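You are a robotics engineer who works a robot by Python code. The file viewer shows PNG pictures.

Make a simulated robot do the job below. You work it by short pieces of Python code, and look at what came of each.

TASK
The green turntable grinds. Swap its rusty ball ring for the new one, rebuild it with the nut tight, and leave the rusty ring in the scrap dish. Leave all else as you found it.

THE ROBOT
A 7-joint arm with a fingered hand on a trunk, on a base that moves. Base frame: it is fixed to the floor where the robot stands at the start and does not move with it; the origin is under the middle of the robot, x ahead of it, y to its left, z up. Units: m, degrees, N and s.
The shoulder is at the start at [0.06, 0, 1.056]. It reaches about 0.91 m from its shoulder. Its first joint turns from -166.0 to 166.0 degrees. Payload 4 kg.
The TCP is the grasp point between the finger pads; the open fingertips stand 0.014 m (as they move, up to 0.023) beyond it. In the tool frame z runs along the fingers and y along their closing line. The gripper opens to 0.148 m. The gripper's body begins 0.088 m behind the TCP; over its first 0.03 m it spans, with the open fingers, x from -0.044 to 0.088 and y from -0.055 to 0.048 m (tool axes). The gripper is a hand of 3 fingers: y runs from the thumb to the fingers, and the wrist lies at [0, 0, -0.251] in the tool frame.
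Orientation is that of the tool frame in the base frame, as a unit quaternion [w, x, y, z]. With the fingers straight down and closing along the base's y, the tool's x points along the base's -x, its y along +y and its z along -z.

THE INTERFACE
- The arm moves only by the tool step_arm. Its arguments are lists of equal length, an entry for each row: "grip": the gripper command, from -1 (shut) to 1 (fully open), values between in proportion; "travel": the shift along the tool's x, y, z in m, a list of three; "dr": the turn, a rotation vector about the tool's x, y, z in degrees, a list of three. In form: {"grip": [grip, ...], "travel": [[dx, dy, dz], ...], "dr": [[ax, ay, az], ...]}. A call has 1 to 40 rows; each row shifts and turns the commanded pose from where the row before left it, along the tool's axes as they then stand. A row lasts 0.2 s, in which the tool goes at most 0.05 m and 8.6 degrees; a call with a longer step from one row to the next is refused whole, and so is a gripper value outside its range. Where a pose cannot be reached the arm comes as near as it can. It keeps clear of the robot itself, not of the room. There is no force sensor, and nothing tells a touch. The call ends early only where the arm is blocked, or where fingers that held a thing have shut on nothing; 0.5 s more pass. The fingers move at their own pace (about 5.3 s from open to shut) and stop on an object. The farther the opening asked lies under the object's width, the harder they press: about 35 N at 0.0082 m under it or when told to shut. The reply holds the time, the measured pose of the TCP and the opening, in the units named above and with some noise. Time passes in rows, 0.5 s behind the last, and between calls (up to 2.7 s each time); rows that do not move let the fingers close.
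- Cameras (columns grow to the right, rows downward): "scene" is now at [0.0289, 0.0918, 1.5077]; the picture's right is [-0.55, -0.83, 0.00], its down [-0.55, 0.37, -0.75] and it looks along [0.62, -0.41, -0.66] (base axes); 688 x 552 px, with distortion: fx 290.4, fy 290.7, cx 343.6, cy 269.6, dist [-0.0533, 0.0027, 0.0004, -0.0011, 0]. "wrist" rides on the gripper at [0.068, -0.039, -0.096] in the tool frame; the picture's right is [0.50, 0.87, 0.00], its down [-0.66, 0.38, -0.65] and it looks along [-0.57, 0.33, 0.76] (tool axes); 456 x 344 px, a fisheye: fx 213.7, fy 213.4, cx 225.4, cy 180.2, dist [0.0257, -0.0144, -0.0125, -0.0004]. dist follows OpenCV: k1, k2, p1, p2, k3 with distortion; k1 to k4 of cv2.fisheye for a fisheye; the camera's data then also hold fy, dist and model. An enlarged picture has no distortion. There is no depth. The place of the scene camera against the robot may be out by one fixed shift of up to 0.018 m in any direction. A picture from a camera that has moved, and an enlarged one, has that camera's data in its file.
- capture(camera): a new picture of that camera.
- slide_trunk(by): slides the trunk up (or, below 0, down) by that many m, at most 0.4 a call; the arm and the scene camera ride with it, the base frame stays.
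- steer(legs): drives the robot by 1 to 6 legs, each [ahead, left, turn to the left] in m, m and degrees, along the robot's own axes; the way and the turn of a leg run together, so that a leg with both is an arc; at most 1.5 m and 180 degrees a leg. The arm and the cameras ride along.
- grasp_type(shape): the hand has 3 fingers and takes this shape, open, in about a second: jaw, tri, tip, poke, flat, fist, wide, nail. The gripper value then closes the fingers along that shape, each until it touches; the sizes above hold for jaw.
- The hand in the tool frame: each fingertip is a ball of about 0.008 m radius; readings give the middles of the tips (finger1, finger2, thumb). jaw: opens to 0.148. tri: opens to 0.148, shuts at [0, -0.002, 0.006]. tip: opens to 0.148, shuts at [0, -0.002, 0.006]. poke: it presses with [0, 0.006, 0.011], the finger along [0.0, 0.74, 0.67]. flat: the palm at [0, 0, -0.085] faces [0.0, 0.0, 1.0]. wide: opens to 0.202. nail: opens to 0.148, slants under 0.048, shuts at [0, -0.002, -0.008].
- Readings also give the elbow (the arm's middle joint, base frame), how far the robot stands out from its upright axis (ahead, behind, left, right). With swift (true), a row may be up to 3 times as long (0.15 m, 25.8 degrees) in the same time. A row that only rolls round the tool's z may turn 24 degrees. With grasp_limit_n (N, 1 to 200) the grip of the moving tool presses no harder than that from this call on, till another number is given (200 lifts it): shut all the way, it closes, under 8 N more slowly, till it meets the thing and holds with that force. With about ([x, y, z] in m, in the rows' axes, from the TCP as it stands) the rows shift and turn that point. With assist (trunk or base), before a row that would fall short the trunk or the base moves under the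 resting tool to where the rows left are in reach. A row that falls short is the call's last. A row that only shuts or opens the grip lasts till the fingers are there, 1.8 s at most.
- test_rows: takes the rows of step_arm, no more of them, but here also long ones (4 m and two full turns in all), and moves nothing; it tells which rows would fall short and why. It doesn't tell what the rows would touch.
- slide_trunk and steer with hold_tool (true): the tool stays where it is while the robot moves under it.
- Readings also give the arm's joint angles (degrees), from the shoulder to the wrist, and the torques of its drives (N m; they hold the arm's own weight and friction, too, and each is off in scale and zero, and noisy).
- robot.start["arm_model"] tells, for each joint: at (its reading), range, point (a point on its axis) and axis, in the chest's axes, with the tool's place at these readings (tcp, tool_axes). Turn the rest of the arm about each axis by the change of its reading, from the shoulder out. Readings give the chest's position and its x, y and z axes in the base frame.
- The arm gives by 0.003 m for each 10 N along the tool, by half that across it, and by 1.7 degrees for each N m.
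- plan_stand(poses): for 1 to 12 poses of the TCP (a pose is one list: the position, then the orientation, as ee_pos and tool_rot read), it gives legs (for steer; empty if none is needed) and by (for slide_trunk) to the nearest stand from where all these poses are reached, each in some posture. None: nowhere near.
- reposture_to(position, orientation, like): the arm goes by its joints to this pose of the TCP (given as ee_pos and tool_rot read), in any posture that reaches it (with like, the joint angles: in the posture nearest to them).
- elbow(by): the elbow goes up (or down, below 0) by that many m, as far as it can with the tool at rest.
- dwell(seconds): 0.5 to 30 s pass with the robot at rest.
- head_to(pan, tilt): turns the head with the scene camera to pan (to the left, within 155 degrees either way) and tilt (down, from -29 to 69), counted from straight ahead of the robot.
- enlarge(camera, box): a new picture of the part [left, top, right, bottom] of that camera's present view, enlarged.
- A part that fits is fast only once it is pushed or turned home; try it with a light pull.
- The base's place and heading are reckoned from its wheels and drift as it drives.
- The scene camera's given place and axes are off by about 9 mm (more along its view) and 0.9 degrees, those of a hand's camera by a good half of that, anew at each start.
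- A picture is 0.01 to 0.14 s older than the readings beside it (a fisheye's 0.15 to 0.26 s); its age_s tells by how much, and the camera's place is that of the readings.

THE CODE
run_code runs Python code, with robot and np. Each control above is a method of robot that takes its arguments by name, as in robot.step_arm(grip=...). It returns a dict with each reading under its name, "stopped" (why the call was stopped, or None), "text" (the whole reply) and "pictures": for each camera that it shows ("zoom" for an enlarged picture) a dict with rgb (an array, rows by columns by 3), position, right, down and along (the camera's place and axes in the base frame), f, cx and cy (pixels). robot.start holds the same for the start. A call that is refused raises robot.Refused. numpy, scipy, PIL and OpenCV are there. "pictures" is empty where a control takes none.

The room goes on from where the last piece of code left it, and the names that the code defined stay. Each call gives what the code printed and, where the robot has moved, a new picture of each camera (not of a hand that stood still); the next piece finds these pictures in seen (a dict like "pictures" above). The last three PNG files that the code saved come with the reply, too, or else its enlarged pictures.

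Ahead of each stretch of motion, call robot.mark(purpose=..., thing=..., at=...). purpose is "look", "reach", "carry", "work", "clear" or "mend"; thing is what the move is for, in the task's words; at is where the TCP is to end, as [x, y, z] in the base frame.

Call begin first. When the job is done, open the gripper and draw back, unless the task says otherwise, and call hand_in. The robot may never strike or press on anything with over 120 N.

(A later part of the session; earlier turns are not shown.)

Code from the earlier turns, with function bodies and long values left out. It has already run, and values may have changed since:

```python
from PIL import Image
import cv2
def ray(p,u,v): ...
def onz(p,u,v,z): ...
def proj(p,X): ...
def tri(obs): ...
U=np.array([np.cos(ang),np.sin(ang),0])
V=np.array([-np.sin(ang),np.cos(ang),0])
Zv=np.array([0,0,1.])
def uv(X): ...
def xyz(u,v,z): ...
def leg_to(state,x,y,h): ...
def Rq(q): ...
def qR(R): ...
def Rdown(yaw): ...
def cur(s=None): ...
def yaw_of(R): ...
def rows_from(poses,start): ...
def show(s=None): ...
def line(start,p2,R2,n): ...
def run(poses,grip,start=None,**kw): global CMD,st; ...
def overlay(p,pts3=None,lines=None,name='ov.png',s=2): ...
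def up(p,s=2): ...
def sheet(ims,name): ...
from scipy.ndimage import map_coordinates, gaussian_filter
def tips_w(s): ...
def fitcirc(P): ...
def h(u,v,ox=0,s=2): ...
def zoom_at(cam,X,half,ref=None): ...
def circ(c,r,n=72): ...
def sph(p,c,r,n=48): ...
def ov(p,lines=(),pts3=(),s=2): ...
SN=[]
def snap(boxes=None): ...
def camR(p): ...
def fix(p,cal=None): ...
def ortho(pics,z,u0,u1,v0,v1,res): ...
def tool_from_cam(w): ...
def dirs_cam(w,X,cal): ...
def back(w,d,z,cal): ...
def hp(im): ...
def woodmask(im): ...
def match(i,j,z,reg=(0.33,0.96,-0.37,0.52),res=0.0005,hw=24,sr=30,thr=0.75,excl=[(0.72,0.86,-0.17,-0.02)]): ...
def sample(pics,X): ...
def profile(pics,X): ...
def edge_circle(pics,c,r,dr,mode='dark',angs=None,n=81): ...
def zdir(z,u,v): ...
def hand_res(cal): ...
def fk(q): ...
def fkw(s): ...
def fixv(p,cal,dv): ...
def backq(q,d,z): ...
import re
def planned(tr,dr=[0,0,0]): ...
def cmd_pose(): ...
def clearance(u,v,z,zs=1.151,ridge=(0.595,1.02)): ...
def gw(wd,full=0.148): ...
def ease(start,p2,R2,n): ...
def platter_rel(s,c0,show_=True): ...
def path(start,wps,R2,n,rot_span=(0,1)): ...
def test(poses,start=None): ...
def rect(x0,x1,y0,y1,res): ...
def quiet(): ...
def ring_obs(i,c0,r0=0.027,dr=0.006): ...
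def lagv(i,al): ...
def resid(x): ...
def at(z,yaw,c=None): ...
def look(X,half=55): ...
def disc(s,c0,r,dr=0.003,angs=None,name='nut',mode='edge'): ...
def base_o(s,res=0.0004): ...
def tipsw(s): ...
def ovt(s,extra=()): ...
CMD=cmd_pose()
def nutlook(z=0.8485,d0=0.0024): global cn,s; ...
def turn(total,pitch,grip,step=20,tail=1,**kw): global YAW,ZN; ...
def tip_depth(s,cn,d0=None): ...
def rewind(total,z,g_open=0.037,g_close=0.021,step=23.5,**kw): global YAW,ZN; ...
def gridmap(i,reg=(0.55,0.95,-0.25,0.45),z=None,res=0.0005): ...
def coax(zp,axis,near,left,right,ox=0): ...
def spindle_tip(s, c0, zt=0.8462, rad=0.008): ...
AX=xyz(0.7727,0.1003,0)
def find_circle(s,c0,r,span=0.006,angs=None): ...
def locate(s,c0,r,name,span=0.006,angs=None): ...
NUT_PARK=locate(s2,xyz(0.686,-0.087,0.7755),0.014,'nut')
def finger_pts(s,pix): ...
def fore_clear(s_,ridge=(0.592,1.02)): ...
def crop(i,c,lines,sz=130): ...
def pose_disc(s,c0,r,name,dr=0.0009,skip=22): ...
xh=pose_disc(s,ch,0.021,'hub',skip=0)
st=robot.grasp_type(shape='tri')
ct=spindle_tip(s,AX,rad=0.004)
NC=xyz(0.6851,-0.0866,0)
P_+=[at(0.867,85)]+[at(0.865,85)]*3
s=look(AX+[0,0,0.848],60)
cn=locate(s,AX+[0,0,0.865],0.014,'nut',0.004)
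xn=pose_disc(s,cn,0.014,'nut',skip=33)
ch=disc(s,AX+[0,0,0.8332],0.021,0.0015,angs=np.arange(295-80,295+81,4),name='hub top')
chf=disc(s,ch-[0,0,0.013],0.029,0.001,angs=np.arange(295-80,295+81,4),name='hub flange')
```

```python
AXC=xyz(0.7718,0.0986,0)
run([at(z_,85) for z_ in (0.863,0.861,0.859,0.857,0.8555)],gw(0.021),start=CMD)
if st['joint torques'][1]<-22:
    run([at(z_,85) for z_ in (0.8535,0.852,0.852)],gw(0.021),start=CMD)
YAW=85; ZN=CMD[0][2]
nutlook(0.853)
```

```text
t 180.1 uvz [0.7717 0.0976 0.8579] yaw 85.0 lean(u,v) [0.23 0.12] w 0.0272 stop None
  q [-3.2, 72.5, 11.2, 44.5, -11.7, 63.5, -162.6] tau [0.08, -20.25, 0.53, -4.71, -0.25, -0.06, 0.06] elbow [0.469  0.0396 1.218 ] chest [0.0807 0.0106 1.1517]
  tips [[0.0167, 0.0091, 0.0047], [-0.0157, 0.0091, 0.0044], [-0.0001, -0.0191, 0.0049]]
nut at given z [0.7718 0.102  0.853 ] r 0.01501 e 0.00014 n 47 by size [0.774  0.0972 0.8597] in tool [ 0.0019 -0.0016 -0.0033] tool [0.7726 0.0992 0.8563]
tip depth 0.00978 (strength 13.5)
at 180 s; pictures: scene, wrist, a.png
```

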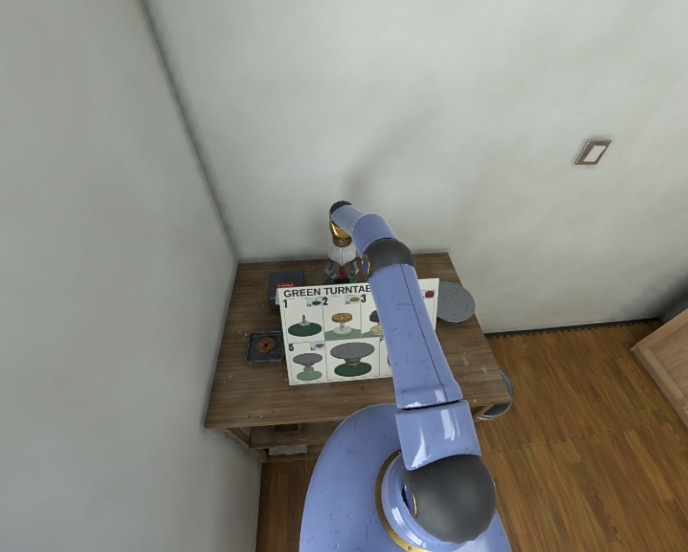

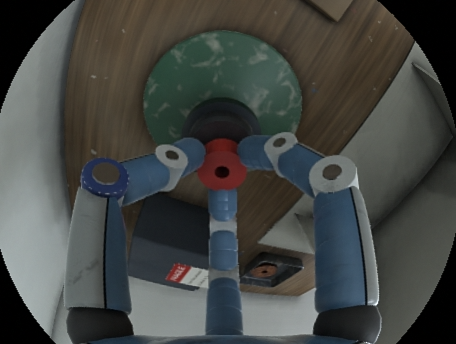

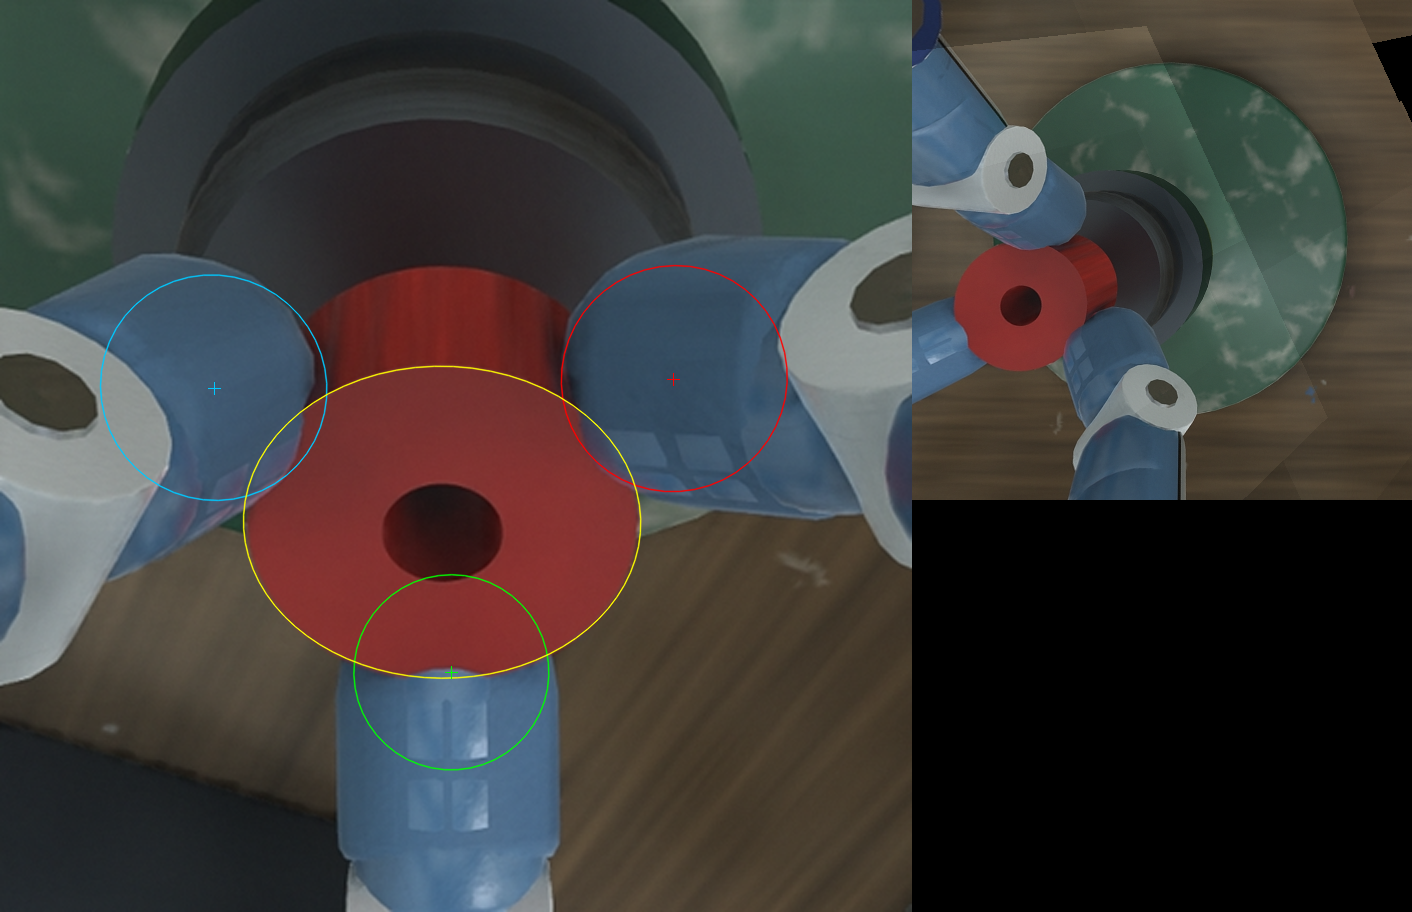

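```python
def nut_vs_hub(zn):
    global cn,xn,ch
    cn=locate(s,AX+[0,0,zn],0.014,'nut',0.004); xn=pose_disc(s,cn,0.014,'nut',skip=33)
    a0=210+YAW; an=np.r_[np.arange(a0-42,a0+43,3)]
    ch=disc(s,AX+[0,0,0.8207],0.029,0.0018,angs=np.r_[an,np.arange(a0-75,a0-44,3),np.arange(a0+45,a0+76,3)],name='hub flange')
    n=np.r_[xn[3:],1]; print('nut bottom - hub axis',uv(xn[:3]-0.014*n-ch))
nut_vs_hub(0.859)
def tcirc(x,r,dz=0):
    n=np.r_[x[3:],1]; n/=np.linalg.norm(n); a=np.cross(n,[1,0,0]); a/=np.linalg.norm(a); b=np.cross(n,a); t=np.linspace(0,2*np.pi,72); return x[:3]+n*dz+r*(np.outer(np.cos(t),a)+np.outer(np.sin(t),b))
sheet([ov(fix(s['z']),[tcirc(xn,0.014),tcirc(xn,0.014,-0.014),circ(ch,0.029),circ(ch+[0,0,0.0125],0.021)])],'a.png')
```

```text
nut at given z [0.7738 0.0976 0.859 ] r 0.01408 e 0.00014 n 47 by size [0.7739 0.0972 0.8596] in tool [ 0.0018 -0.0015 -0.0032] tool [0.7726 0.0992 0.8563]
nut [0.7735 0.0983 0.858 ] tilt(u,v) [ 1.11 -2.12] in tool [ 0.0008 -0.001  -0.0017] from tool [ 0.0009 -0.0009  0.0017] mad 0.00001
hub flange at given z [0.7736 0.0994 0.8207] r 0.02880 e 0.00003 n 22 by size [0.7734 0.0999 0.8198] in tool [-0.0006 -0.0006  0.0366] tool [0.7726 0.0992 0.8563]
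nut bottom - hub axis [-0.0003 -0.0011  0.0243]
at 180 s; pictures: a.png
```

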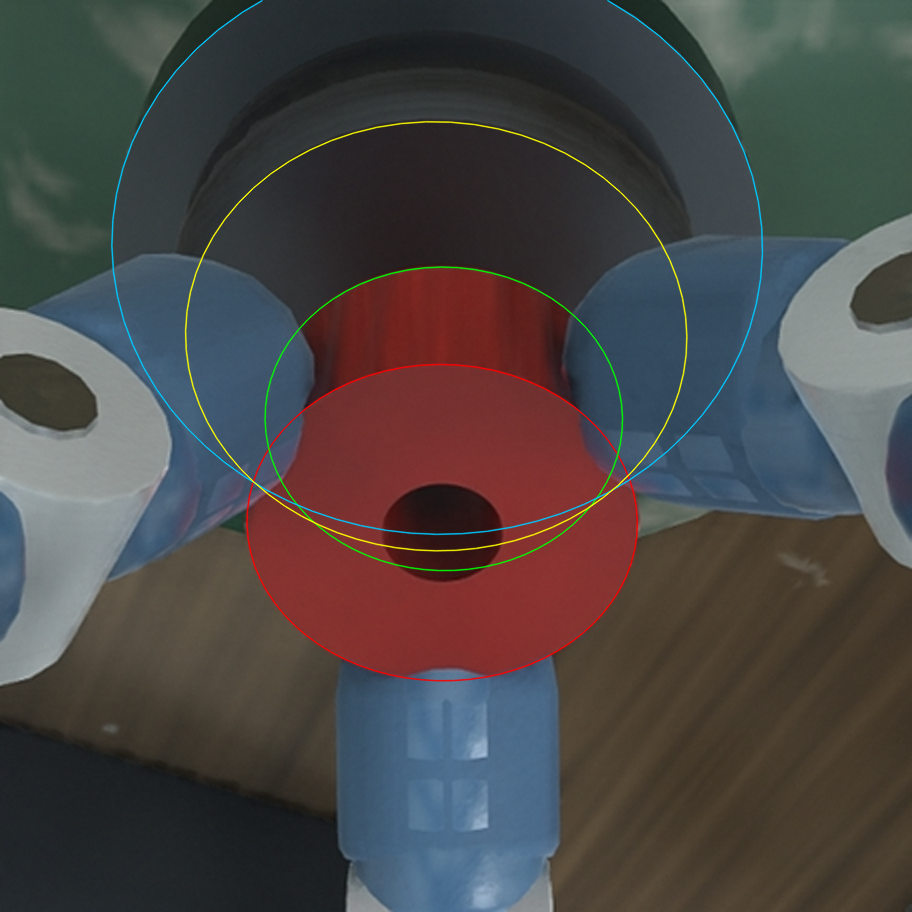

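```python
AXC=xyz(0.7717,0.0996,0)
run([at(z_,85) for z_ in (0.857,0.8565,0.8555,0.8555)],gw(0.021),start=CMD)
if st['joint torques'][1]<-22.3:
    run([at(z_,85) for z_ in (0.8535,0.852,0.8512,0.8512)],gw(0.021),start=CMD)
ZN=CMD[0][2]
s=look(AX+[0,0,0.845],60); nut_vs_hub(ZN+0.002)
def nh_pic(): sheet([ov(fix(s['z']),[tcirc(xn,0.014),tcirc(xn,0.014,-0.014),circ(ch,0.029),circ(ch+[0,0,0.013],0.021)]),base_o(s)],'a.png')
nh_pic()
```

```text
t 181.1 uvz [0.7709 0.1002 0.8547] yaw 85.0 lean(u,v) [0.23 0.12] w 0.0269 stop None
  q [-3.4, 72.7, 11.2, 44.5, -11.8, 63.4, -162.4] tau [-0.02, -23.69, 0.9, -5.25, -0.01, -0.07, -0.03] elbow [0.4709 0.0379 1.2177] chest [0.081  0.0105 1.1517]
  tips [[0.0167, 0.0091, 0.0047], [-0.0157, 0.0091, 0.0044], [0.0004, -0.0194, 0.0052]]
t 182.0 uvz [0.7712 0.0996 0.8518] yaw 85.0 lean(u,v) [0.23 0.12] w 0.0276 stop None
  q [-3.4, 73.1, 11.2, 44.2, -11.9, 63.2, -162.4] tau [-0.77, -22.38, 1.34, -4.65, 0.13, -0.22, 0.02] elbow [0.4695 0.0391 1.2159] chest [0.0809 0.0104 1.1517]
  tips [[0.0167, 0.0091, 0.0047], [-0.0157, 0.0091, 0.0044], [0.0007, -0.0192, 0.0054]]
nut at given z [0.7736 0.1005 0.8532] r 0.01412 e 0.00005 n 45 by size [0.7739 0.0999 0.854 ] in tool [ 0.0009 -0.0006 -0.0018] tool [0.7734 0.1008 0.8523]
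nut [0.7739 0.1    0.854 ] tilt(u,v) [0.14 0.1 ] in tool [ 0.0008 -0.0006 -0.0017] from tool [ 0.0005 -0.0009  0.0017] mad 0.00002
hub flange at given z [0.774  0.1008 0.8207] r 0.02921 e 0.00004 n 33 by size [0.7742 0.1003 0.8216] in tool [ 0.0006 -0.0007  0.0306] tool [0.7734 0.1008 0.8523]
nut bottom - hub axis [-0.0004 -0.0003  0.0183]
at 182 s; pictures: scene, wrist, a.png
```

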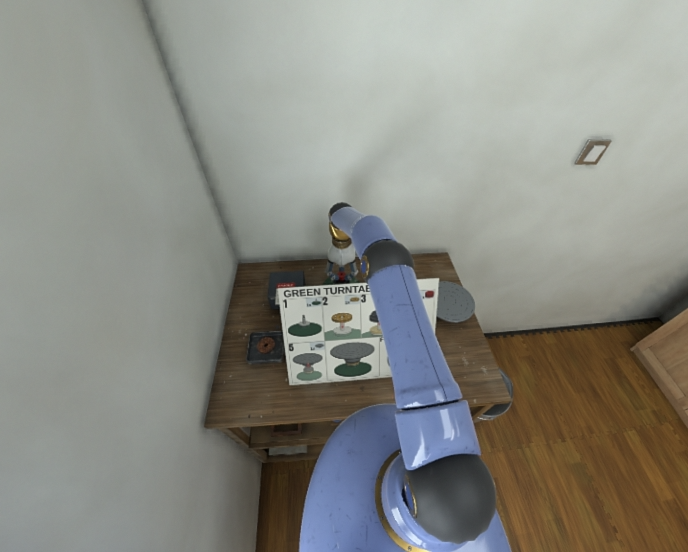

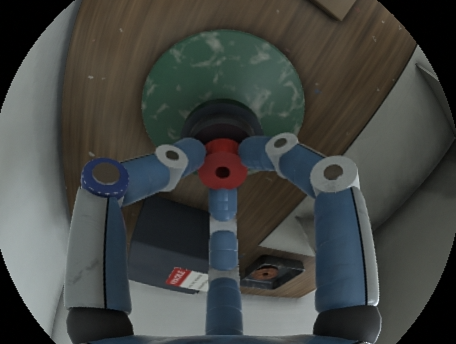

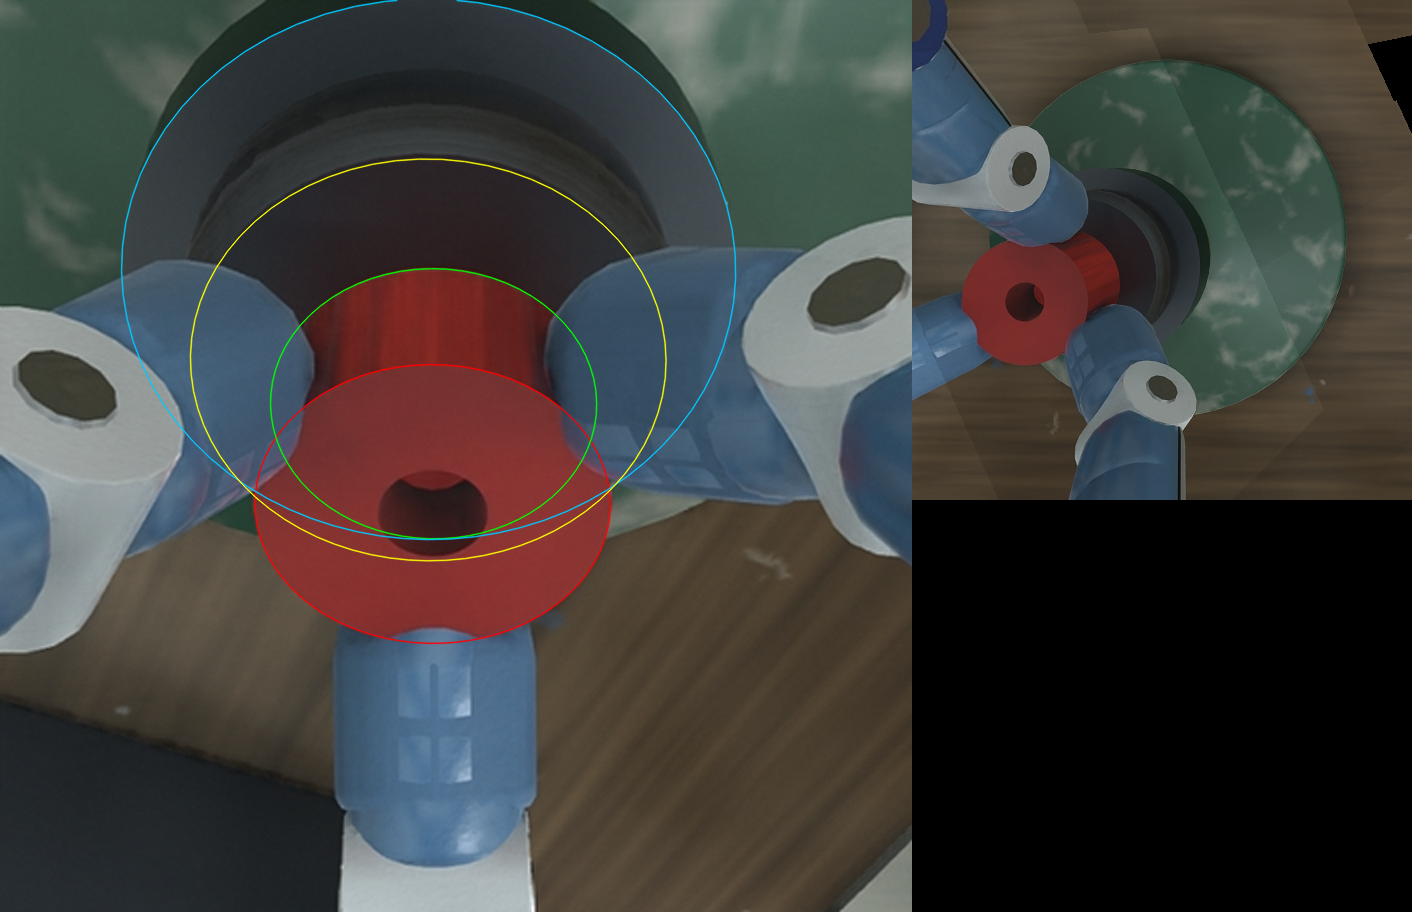

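```python
tip_depth(s,cn)
robot.mark(purpose="work",thing="nut",at=at(0.848,0)[0].tolist())
turn(-345,0.00125,gw(0.021),step=20)
s=look(AX+[0,0,0.845],55); cn=locate(s,AX+[0,0,0.852],0.014,'nut',0.003); DEP=tip_depth(s,cn)
sheet([ovt(s,[circ(cn,0.014)]),base_o(s)],'a.png'); print(YAW,ZN,re.findall('joints allow.*',st['text']))
```

```text
tip depth 0.00700 (strength 13.2)
t 186.3 uvz [0.7712 0.1006 0.8511] yaw 99.8 lean(u,v) [ 0.1  -0.06] w 0.0274 stop None
  q [-21.9, 78.4, -42.4, 43.7, 44.8, 69.2, 162.8] tau [-0.26, -22.22, -3.02, -4.06, 0.1, 0.02, 0.0] elbow [0.457  0.1174 1.1922] chest [0.0811 0.0104 1.1514]
  tips [[0.0167, 0.0091, 0.0047], [-0.0162, 0.01, 0.0049], [0.0001, -0.0189, 0.004]]
nut at given z [0.7727 0.101  0.8506] r 0.01409 e 0.00005 n 46 by size [0.773  0.1006 0.8512] in tool [ 0.001  -0.0006 -0.0016] tool [0.7722 0.1016 0.8496]
tip depth 0.00580 (strength 25.9)
-260 0.8500020833333333 ["joints allow a turn about the tool's z of: [10.0, -360.0]"]
at 186 s; pictures: scene, wrist, a.png
```

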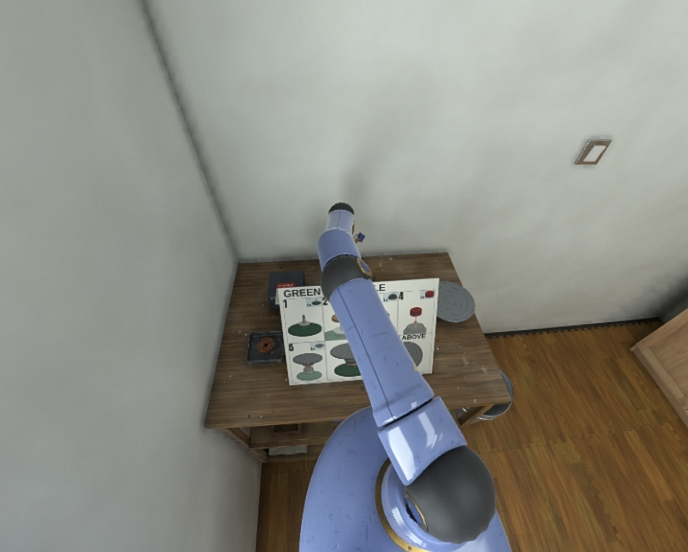

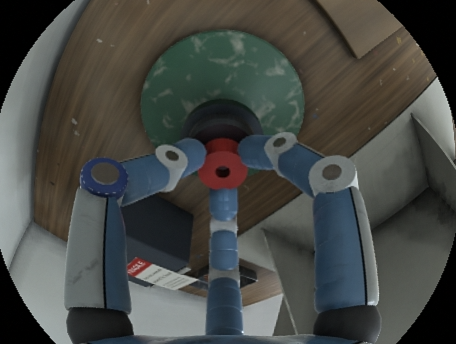

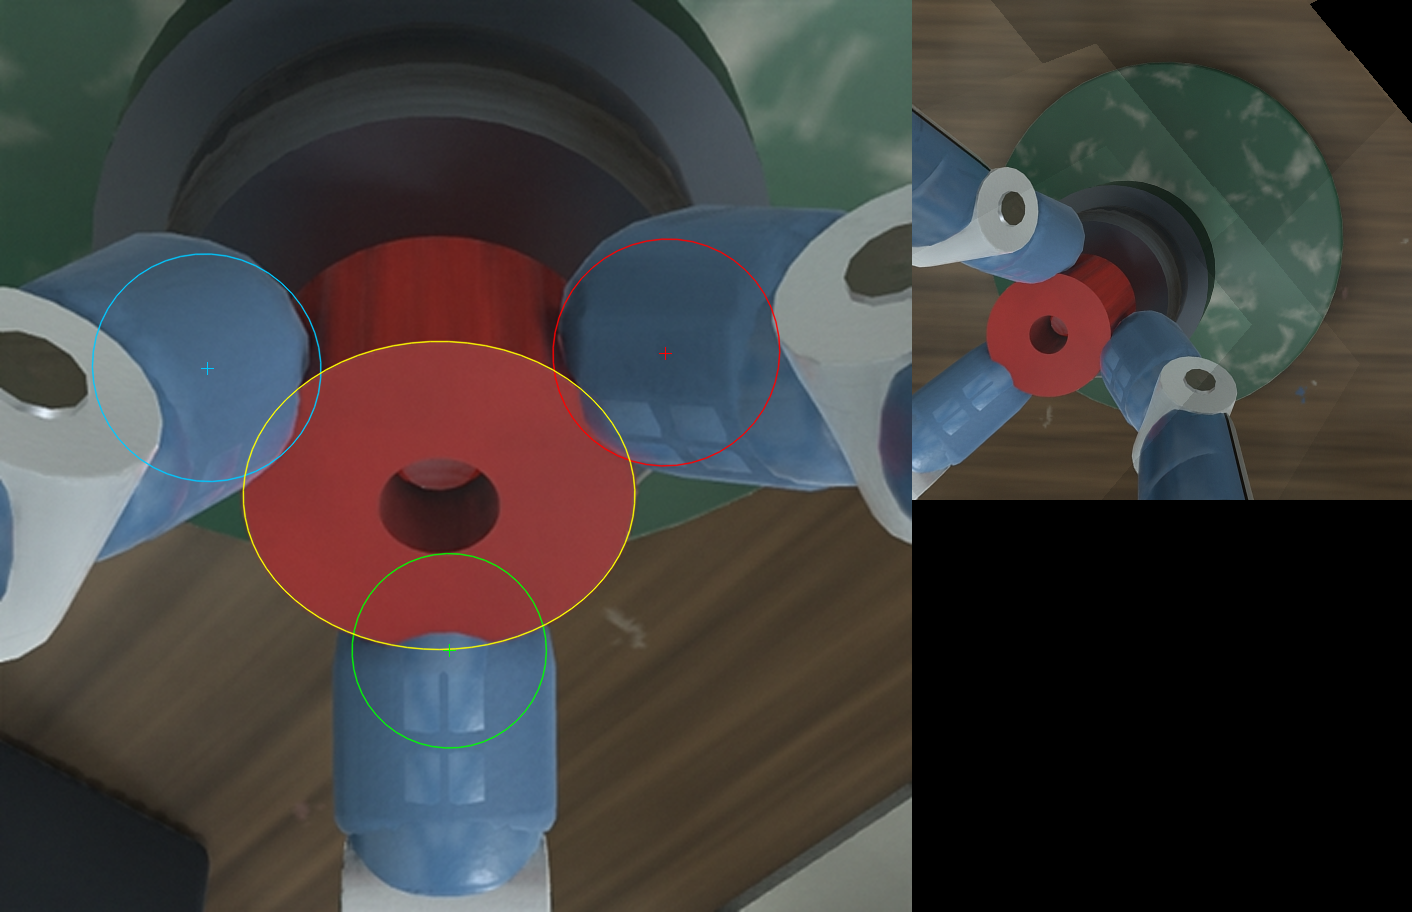

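```python
AXC=xyz(0.7719,0.0994,0)
def nutm():
    global s,cn,DEP
    s=look(AX+[0,0,0.843],55); cn=locate(s,AX+[0,0,ZN+0.0005],0.014,'nut',0.003); DEP=tip_depth(s,cn)
    sheet([ovt(s,[circ(cn,0.014)]),base_o(s)],'a.png')
for zz_ in (0.8510,0.8500):
    rewind(345,zz_)
    assert 0.0225<st['grip_width']<0.029 and not st['stopped']
    turn(-345,0.00125,gw(0.021),step=23.5)
    nutm()
    assert st['grip_width']>0.0225
print(YAW,ZN)
```

```text
t 192.0 uvz [0.7714 0.1008 0.8511] yaw 85.2 lean(u,v) [ 0.12 -0.23] w 0.0265 stop None
  q [-3.6, 73.2, 10.8, 44.2, -11.7, 63.2, -162.5] tau [0.13, -23.81, 0.93, -5.8, -0.09, 0.12, 0.0] elbow [0.4715 0.042  1.2115] chest [0.0812 0.0106 1.1517]
  tips [[0.0164, 0.0093, 0.0046], [-0.0173, 0.0094, 0.005], [-0.0004, -0.0201, 0.0049]]
t 195.6 uvz [0.7716 0.1003 0.8499] yaw 99.6 lean(u,v) [-0.2   0.11] w 0.0257 stop None
  q [-21.4, 78.8, -42.0, 43.0, 44.6, 69.4, 163.0] tau [0.05, -22.2, -3.18, -4.07, -0.1, 0.01, 0.04] elbow [0.4576 0.1139 1.1914] chest [0.0811 0.0104 1.1521]
  tips [[0.0164, 0.0093, 0.0046], [-0.0175, 0.0093, 0.0045], [-0.0005, -0.0197, 0.0047]]
nut at given z [0.7735 0.1011 0.8503] r 0.01409 e 0.00005 n 48 by size [0.7738 0.1007 0.8509] in tool [ 0.001  -0.0006 -0.0022] tool [0.7731 0.1016 0.8488]
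tip depth 0.00462 (strength 41.4)
t 201.5 uvz [0.7719 0.0999 0.8496] yaw 84.8 lean(u,v) [0.07 0.09] w 0.0281 stop None
  q [-3.2, 73.7, 11.8, 43.4, -12.7, 63.8, -162.0] tau [0.62, -24.33, 0.98, -5.73, -0.21, -0.02, -0.02] elbow [0.4702 0.0388 1.2107] chest [0.0798 0.01   1.1506]
  tips [[0.017, 0.0099, 0.0038], [-0.0177, 0.0103, 0.005], [-0.0005, -0.0197, 0.0047]]
t 205.2 uvz [0.7713 0.1007 0.8484] yaw 99.8 lean(u,v) [-0.05  0.16] w 0.0269 stop None
  q [-21.7, 79.2, -42.8, 42.8, 45.5, 69.5, 162.8] tau [-1.22, -22.6, -2.06, -4.44, 0.34, 0.07, 0.0] elbow [0.4589 0.1158 1.1886] chest [0.0795 0.0102 1.1517]
  tips [[0.0167, 0.0104, 0.0046], [-0.0161, 0.0102, 0.005], [-0.0005, -0.0197, 0.0047]]
nut at given z [0.7735 0.1011 0.8493] r 0.01412 e 0.00003 n 44 by size [0.7739 0.1006 0.8501] in tool [ 0.0007 -0.0003 -0.002 ] tool [0.7734 0.1013 0.8481]
tip depth 0.00350 (strength 59.3)
-260 0.8488020833333333
at 205 s; pictures: scene, wrist, a.png
```

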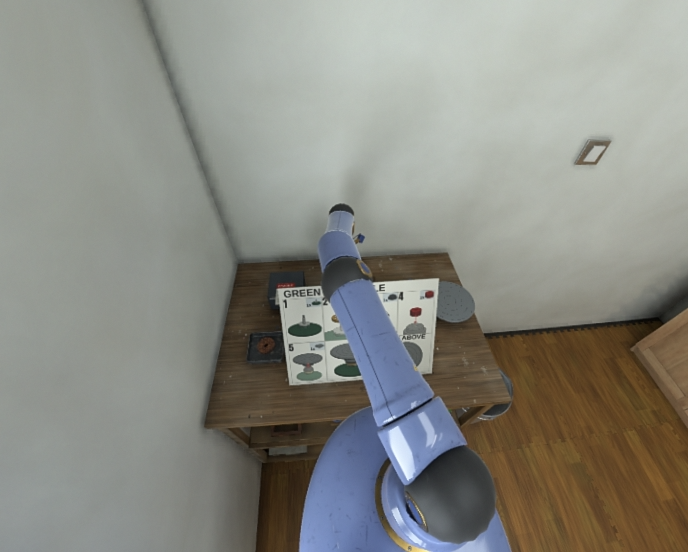

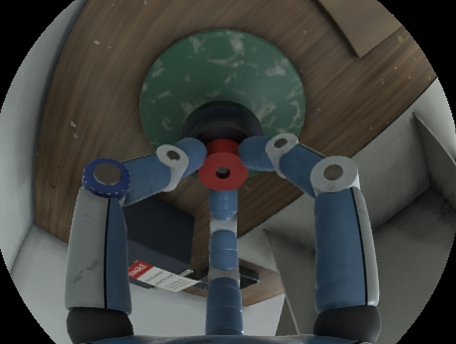

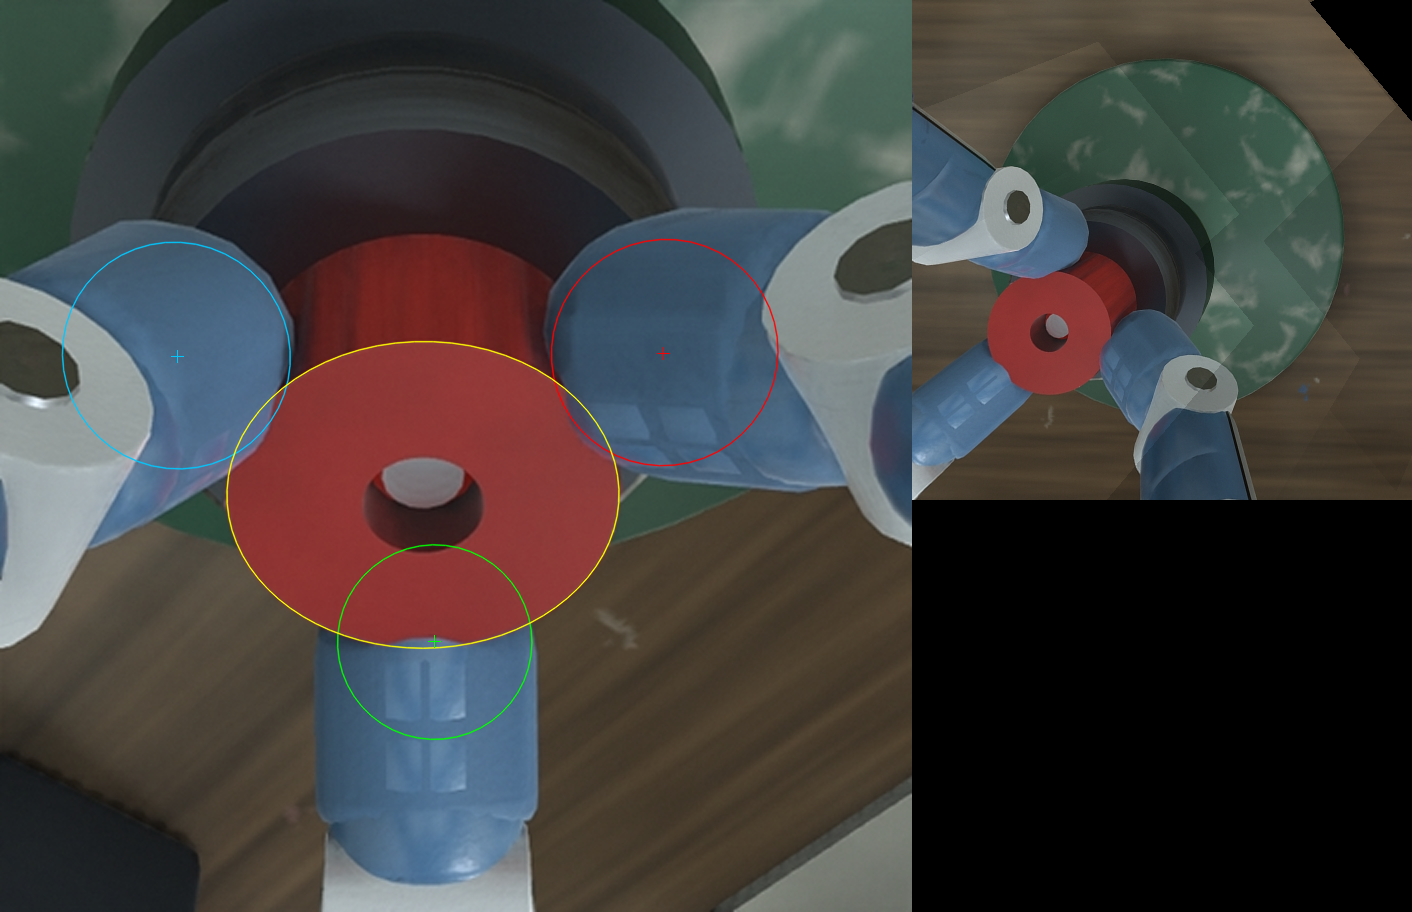

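```python
rewind(345,0.8503)
assert 0.0225<st['grip_width']<0.0295 and not st['stopped']
turn(-345,0.00125,gw(0.021),step=23.5)
nutm(); print(YAW,ZN)
```

```text
t 211.2 uvz [0.7709 0.0988 0.8487] yaw 84.8 lean(u,v) [ 0.02 -0.16] w 0.0267 stop None
  q [-3.4, 73.6, 11.1, 43.8, -12.0, 63.4, -162.3] tau [-0.51, -24.62, 1.47, -5.75, 0.18, 0.01, -0.01] elbow [0.4704 0.0387 1.2124] chest [0.0796 0.0103 1.1513]
  tips [[0.0167, 0.0095, 0.0068], [-0.0167, 0.0095, 0.005], [-0.0003, -0.0198, 0.0052]]
t 214.8 uvz [0.7708 0.0979 0.8472] yaw 99.7 lean(u,v) [-0.06 -0.1 ] w 0.0266 stop None
  q [-21.8, 78.9, -42.7, 43.6, 45.3, 69.0, 162.6] tau [-2.1, -23.78, -2.44, -5.29, 0.64, 0.1, 0.0] elbow [0.4608 0.1174 1.1897] chest [0.0795 0.0101 1.1515]
  tips [[0.0161, 0.0091, 0.0049], [-0.0167, 0.0095, 0.005], [-0.0003, -0.0198, 0.0052]]
nut at given z [0.7724 0.1014 0.8482] r 0.01419 e 0.00005 n 45 by size [0.773  0.1006 0.8495] in tool [-0.0002 -0.0008 -0.0013] tool [0.7723 0.1003 0.8481]
tip depth 0.00232 (strength 79.3)
-260 0.8491020833333333
at 215 s; pictures: scene, wrist, a.png
```

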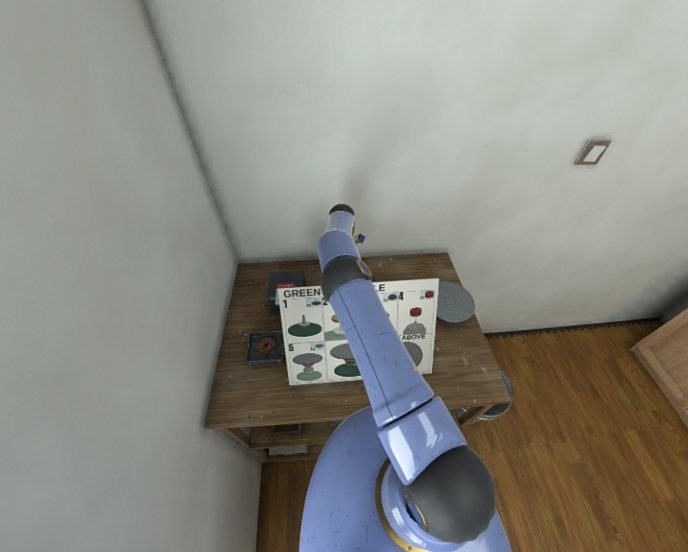

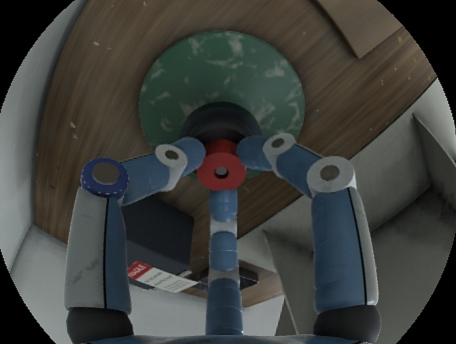

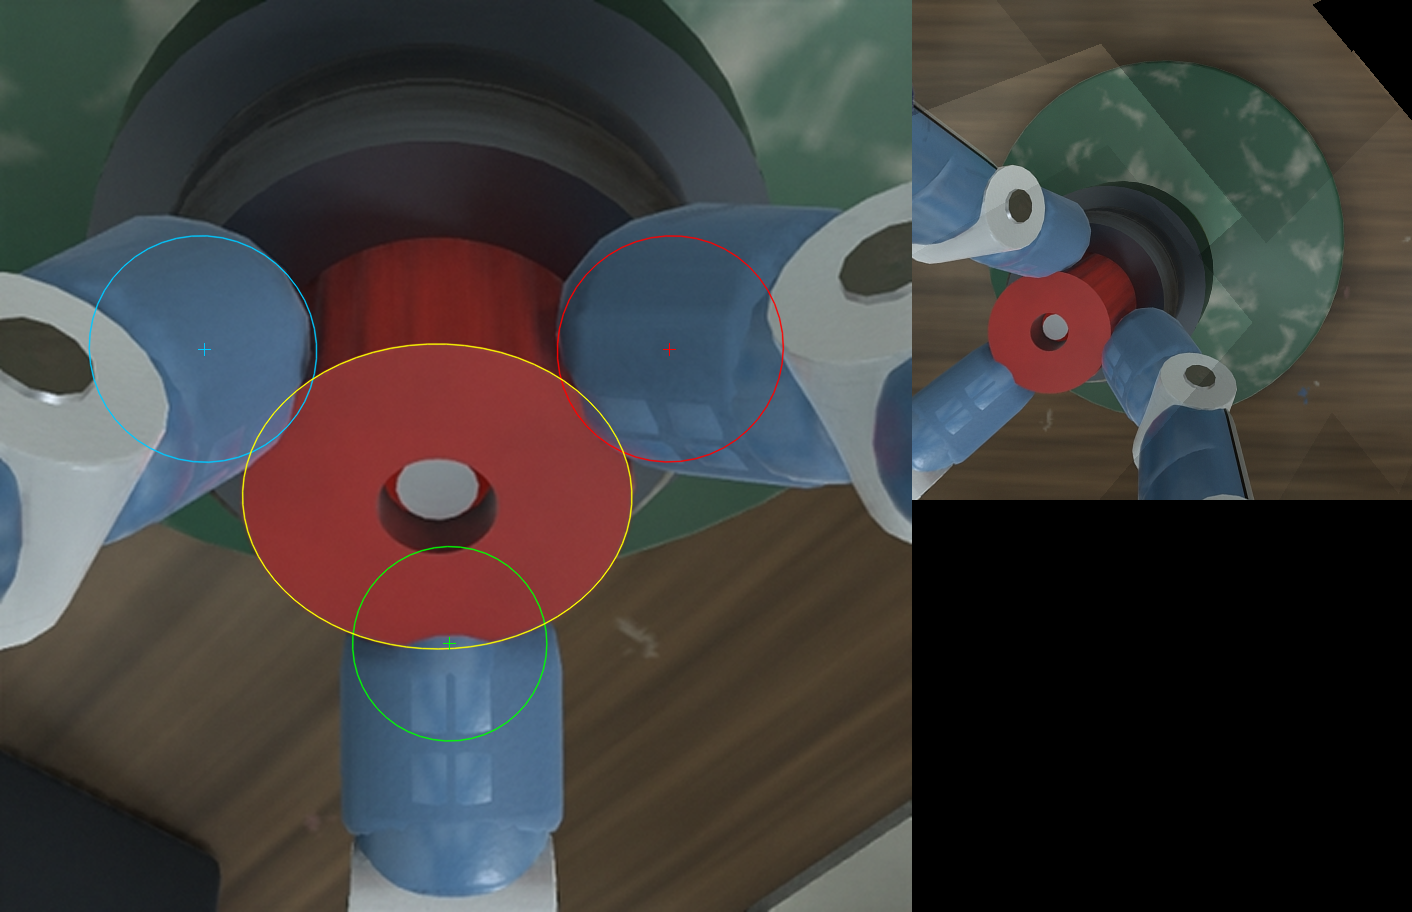

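```python
AXC=xyz(0.7719,0.0990,0)
rewind(240,0.8495)
assert 0.0225<st['grip_width']<0.0295 and not st['stopped']
KN=[]
def knurl():
    z=fix(s['z']); a0=210+YAW; an=np.arange(-60,60.1,0.2); rows=[]
    for d in np.linspace(0.002,0.012,30):
        a_=np.radians(a0+an); rows.append(sample([z],cn+0.014*(np.outer(np.cos(a_),U)+np.outer(np.sin(a_),V))-[0,0,d]))
    K=np.nan_to_num(np.array(rows))[...,0]; K=K/gaussian_filter(K.mean(0),25)[None]; KN.append((YAW,K))
    Image.fromarray(cv2.resize(np.clip(128+(np.vstack([np.pad(k,((0,3),(0,0))) for _,k in KN])-1)*500,0,255).astype(np.uint8),None,fx=2,fy=2)).save('k.png')
def base_angle(s,ax,ref=11,axr=xyz(0.7699,0.1002,0)):
    def pol(s,ax):
        a_=np.radians(np.arange(0,360,0.25)); E=np.outer(np.cos(a_),U)+np.outer(np.sin(a_),V); pics=[fix(z) for z in s['zs'][:12]]
        I=np.array([sample(pics,ax*[1,1,0]+r*E+[0,0,0.7725+(0.074-r)*0.26]) for r in np.arange(0.045,0.068,0.0007)]); I=np.nan_to_num(I)
        m=(I[...,1]>I[...,0]*1.0)&(I[...,1]>I[...,2]*1.04); g=I[...,0]/(I[...,1]+1); return np.where(m,g-np.median(g[m]),0)
    A_,B_=pol(SN[ref],axr),pol(s,ax); c=np.fft.irfft((np.fft.rfft(B_,axis=1)*np.conj(np.fft.rfft(A_,axis=1))).sum(0)); a=(c.argmax()*0.25+180)%360-180; print('base turned',a); return a
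nutm(); knurl(); base_angle(s,cn)
turn(-60,0.00125,gw(0.021),step=15,tail=2)
nutm(); knurl(); base_angle(s,cn)
turn(-20,0.00125,gw(0.021),step=7,tail=2)
nutm(); knurl(); base_angle(s,cn)
```

```text
t 220.0 uvz [0.7713 0.0981 0.8467] yaw -20.2 lean(u,v) [0. 0.] w 0.0248 stop None
  q [-10.2, 73.7, -7.5, 43.4, 8.0, 63.2, -65.0] tau [-0.32, -25.1, -0.29, -5.97, 0.13, -0.25, -0.02] elbow [0.4664 0.0673 1.2112] chest [0.0803 0.0108 1.152 ]
  tips [[0.0174, 0.0097, 0.0059], [-0.0167, 0.0095, 0.005], [-0.0005, -0.0194, 0.0059]]
nut at given z [0.7725 0.1003 0.8472] r 0.01414 e 0.00005 n 51 by size [0.7718 0.1002 0.8481] in tool [ 0.0009 -0.0002 -0.0019] tool [0.7727 0.1    0.8462]
tip depth 0.00228 (strength 70.7)
base turned 10.0
t 222.3 uvz [0.7705 0.0995 0.8456] yaw -79.7 lean(u,v) [-0.16 -0.05] w 0.0242 stop None
  q [-13.3, 74.5, -16.2, 43.1, 17.3, 64.3, -8.7] tau [0.94, -24.58, -1.79, -6.24, -0.09, -0.21, 0.14] elbow [0.467  0.079  1.2096] chest [0.0803 0.011  1.152 ]
  tips [[0.0163, 0.0092, 0.0056], [-0.0164, 0.0106, 0.0054], [-0.0005, -0.0194, 0.0059]]
nut at given z [0.7728 0.0997 0.8469] r 0.01414 e 0.00004 n 44 by size [0.7723 0.1002 0.8479] in tool [ 0.0005 -0.     -0.0017] tool [0.7724 0.0997 0.8462]
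tip depth 0.00212 (strength 95.5)
base turned 10.5
t 223.6 uvz [0.7702 0.099  0.8457] yaw -99.9 lean(u,v) [-0.07 -0.09] w 0.0249 stop None
  q [-14.3, 74.5, -19.1, 43.8, 20.4, 64.2, 10.2] tau [1.79, -25.13, -2.87, -5.66, -0.37, -0.3, 0.24] elbow [0.4663 0.0861 1.2094] chest [0.0803 0.0111 1.152 ]
  tips [[0.0182, 0.0074, 0.0051], [-0.016, 0.0103, 0.0055], [0.0, -0.0173, 0.0052]]
nut at given z [0.7712 0.1008 0.8469] r 0.01411 e 0.00004 n 46 by size [0.771  0.1014 0.8476] in tool [ 0.0011  0.0001 -0.0016] tool [0.7707 0.1003 0.846 ]
tip depth 0.00206 (strength 91.4)
base turned 10.25
at 224 s; pictures: scene, wrist, a.png, k.png
```

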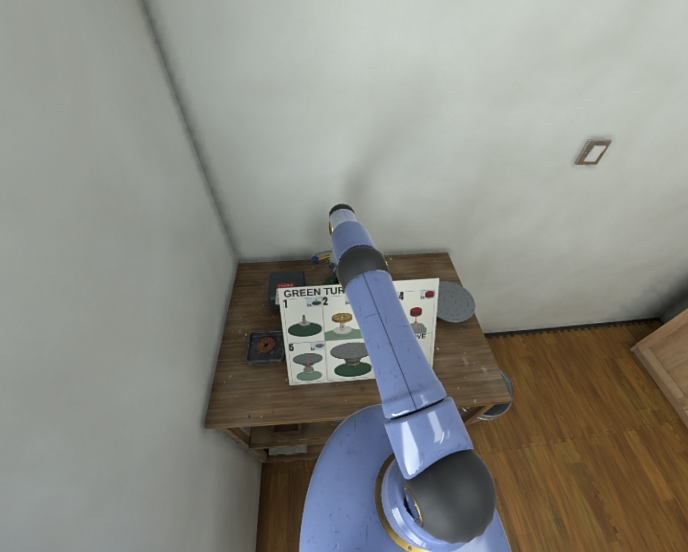

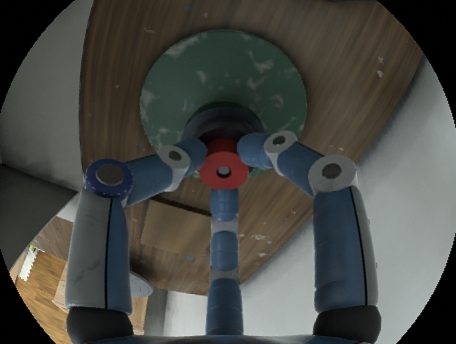

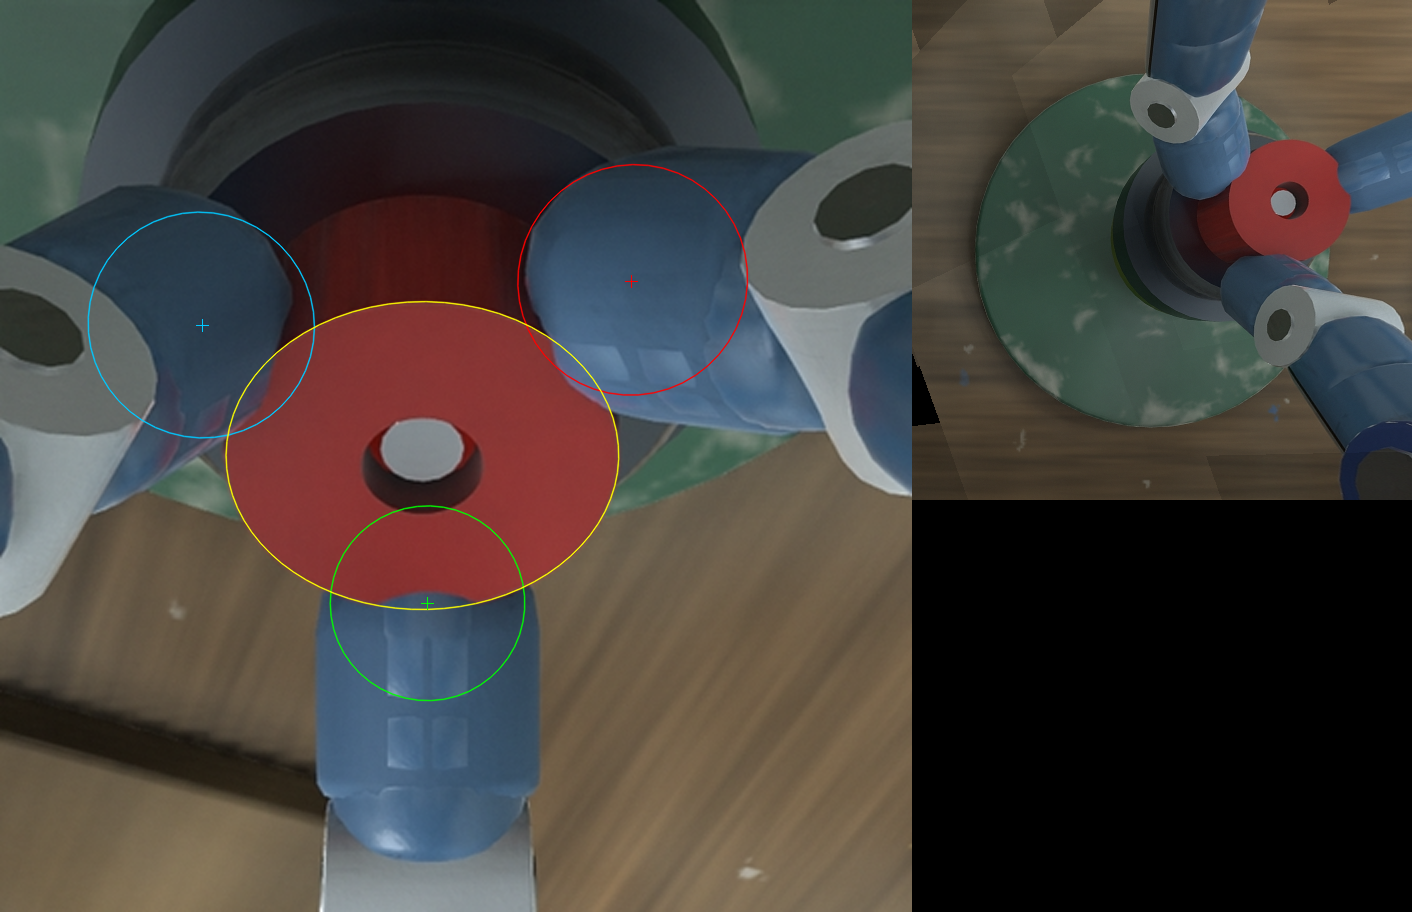

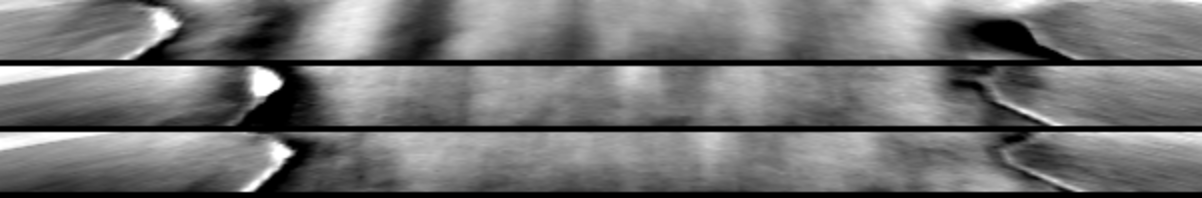

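```python
turn(-12,0.0,gw(0.019),step=4,tail=2,grasp_limit_n=15)
nutm(); knurl(); base_angle(s,cn)
def fine_depth(s,cn):
    z=fix(s['z']); o=z['position']; hd=(cn-o)*[1,1,0]; hd/=np.linalg.norm(hd); a0=np.degrees(np.arctan2(hd@V,hd@U)); out=[]
    for r_,d0,ch_,sg in ((0.00297,0.002,1,1),(0.0043,0.0,0,-1)):
        ds=np.arange(d0-0.001,d0+0.001,0.00001); sc=np.zeros(len(ds))
        for a_ in np.radians(a0+np.arange(-45,46,2)):
            I=profile([z],cn+r_*(np.cos(a_)*U+np.sin(a_)*V)-np.outer(ds,Zv)); sc+=sg*np.gradient(gaussian_filter(I[:,ch_],6))
        out.append(ds[sc.argmax()])
    print('fine depth %.5f'%(out[0]-out[1]),out)
for i,c in ((11,xyz(0.7699,0.1002,0.8482)),(12,xyz(0.7715,0.1009,0.8474))): fine_depth(SN[i],c)
fine_depth(SN[-4],xyz(0.7718,0.1002,0.8481)); fine_depth(SN[-3],xyz(0.7723,0.1002,0.8479)); fine_depth(SN[-2],xyz(0.771,0.1014,0.8476)); fine_depth(s,cn)
```

```text
t 225.1 uvz [0.7702 0.0996 0.8457] yaw -111.2 lean(u,v) [-0.32 -0.17] w 0.0244 stop None
  q [-14.9, 75.1, -20.7, 42.8, 22.0, 65.1, 21.3] tau [1.31, -26.77, -2.49, -7.22, 0.1, -1.0, 0.43] elbow [0.4655 0.0885 1.2043] chest [0.0801 0.0109 1.152 ]
  tips [[0.0169, 0.008, 0.005], [-0.016, 0.0103, 0.0055], [0.0006, -0.0177, 0.0057]]
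nut at given z [0.7716 0.1001 0.8469] r 0.01422 e 0.00004 n 42 by size [0.7715 0.1012 0.8483] in tool [ 0.0008  0.0001 -0.0018] tool [0.771  0.1005 0.8465]
tip depth 0.00204 (strength 93.7)
base turned 10.5
fine depth 0.00206 [np.float64(0.0020000000000000026), np.float64(-5.9999999999997555e-05)]
fine depth 0.00211 [np.float64(0.002130000000000003), np.float64(2.0000000000002655e-05)]
fine depth 0.00237 [np.float64(0.0023200000000000035), np.float64(-4.999999999999753e-05)]
fine depth 0.00221 [np.float64(0.002200000000000003), np.float64(-9.999999999997424e-06)]
fine depth 0.00214 [np.float64(0.0020100000000000027), np.float64(-0.00012999999999999774)]
fine depth 0.00213 [np.float64(0.0020500000000000028), np.float64(-7.999999999999761e-05)]
at 225 s; pictures: scene, wrist, a.png, k.png
```

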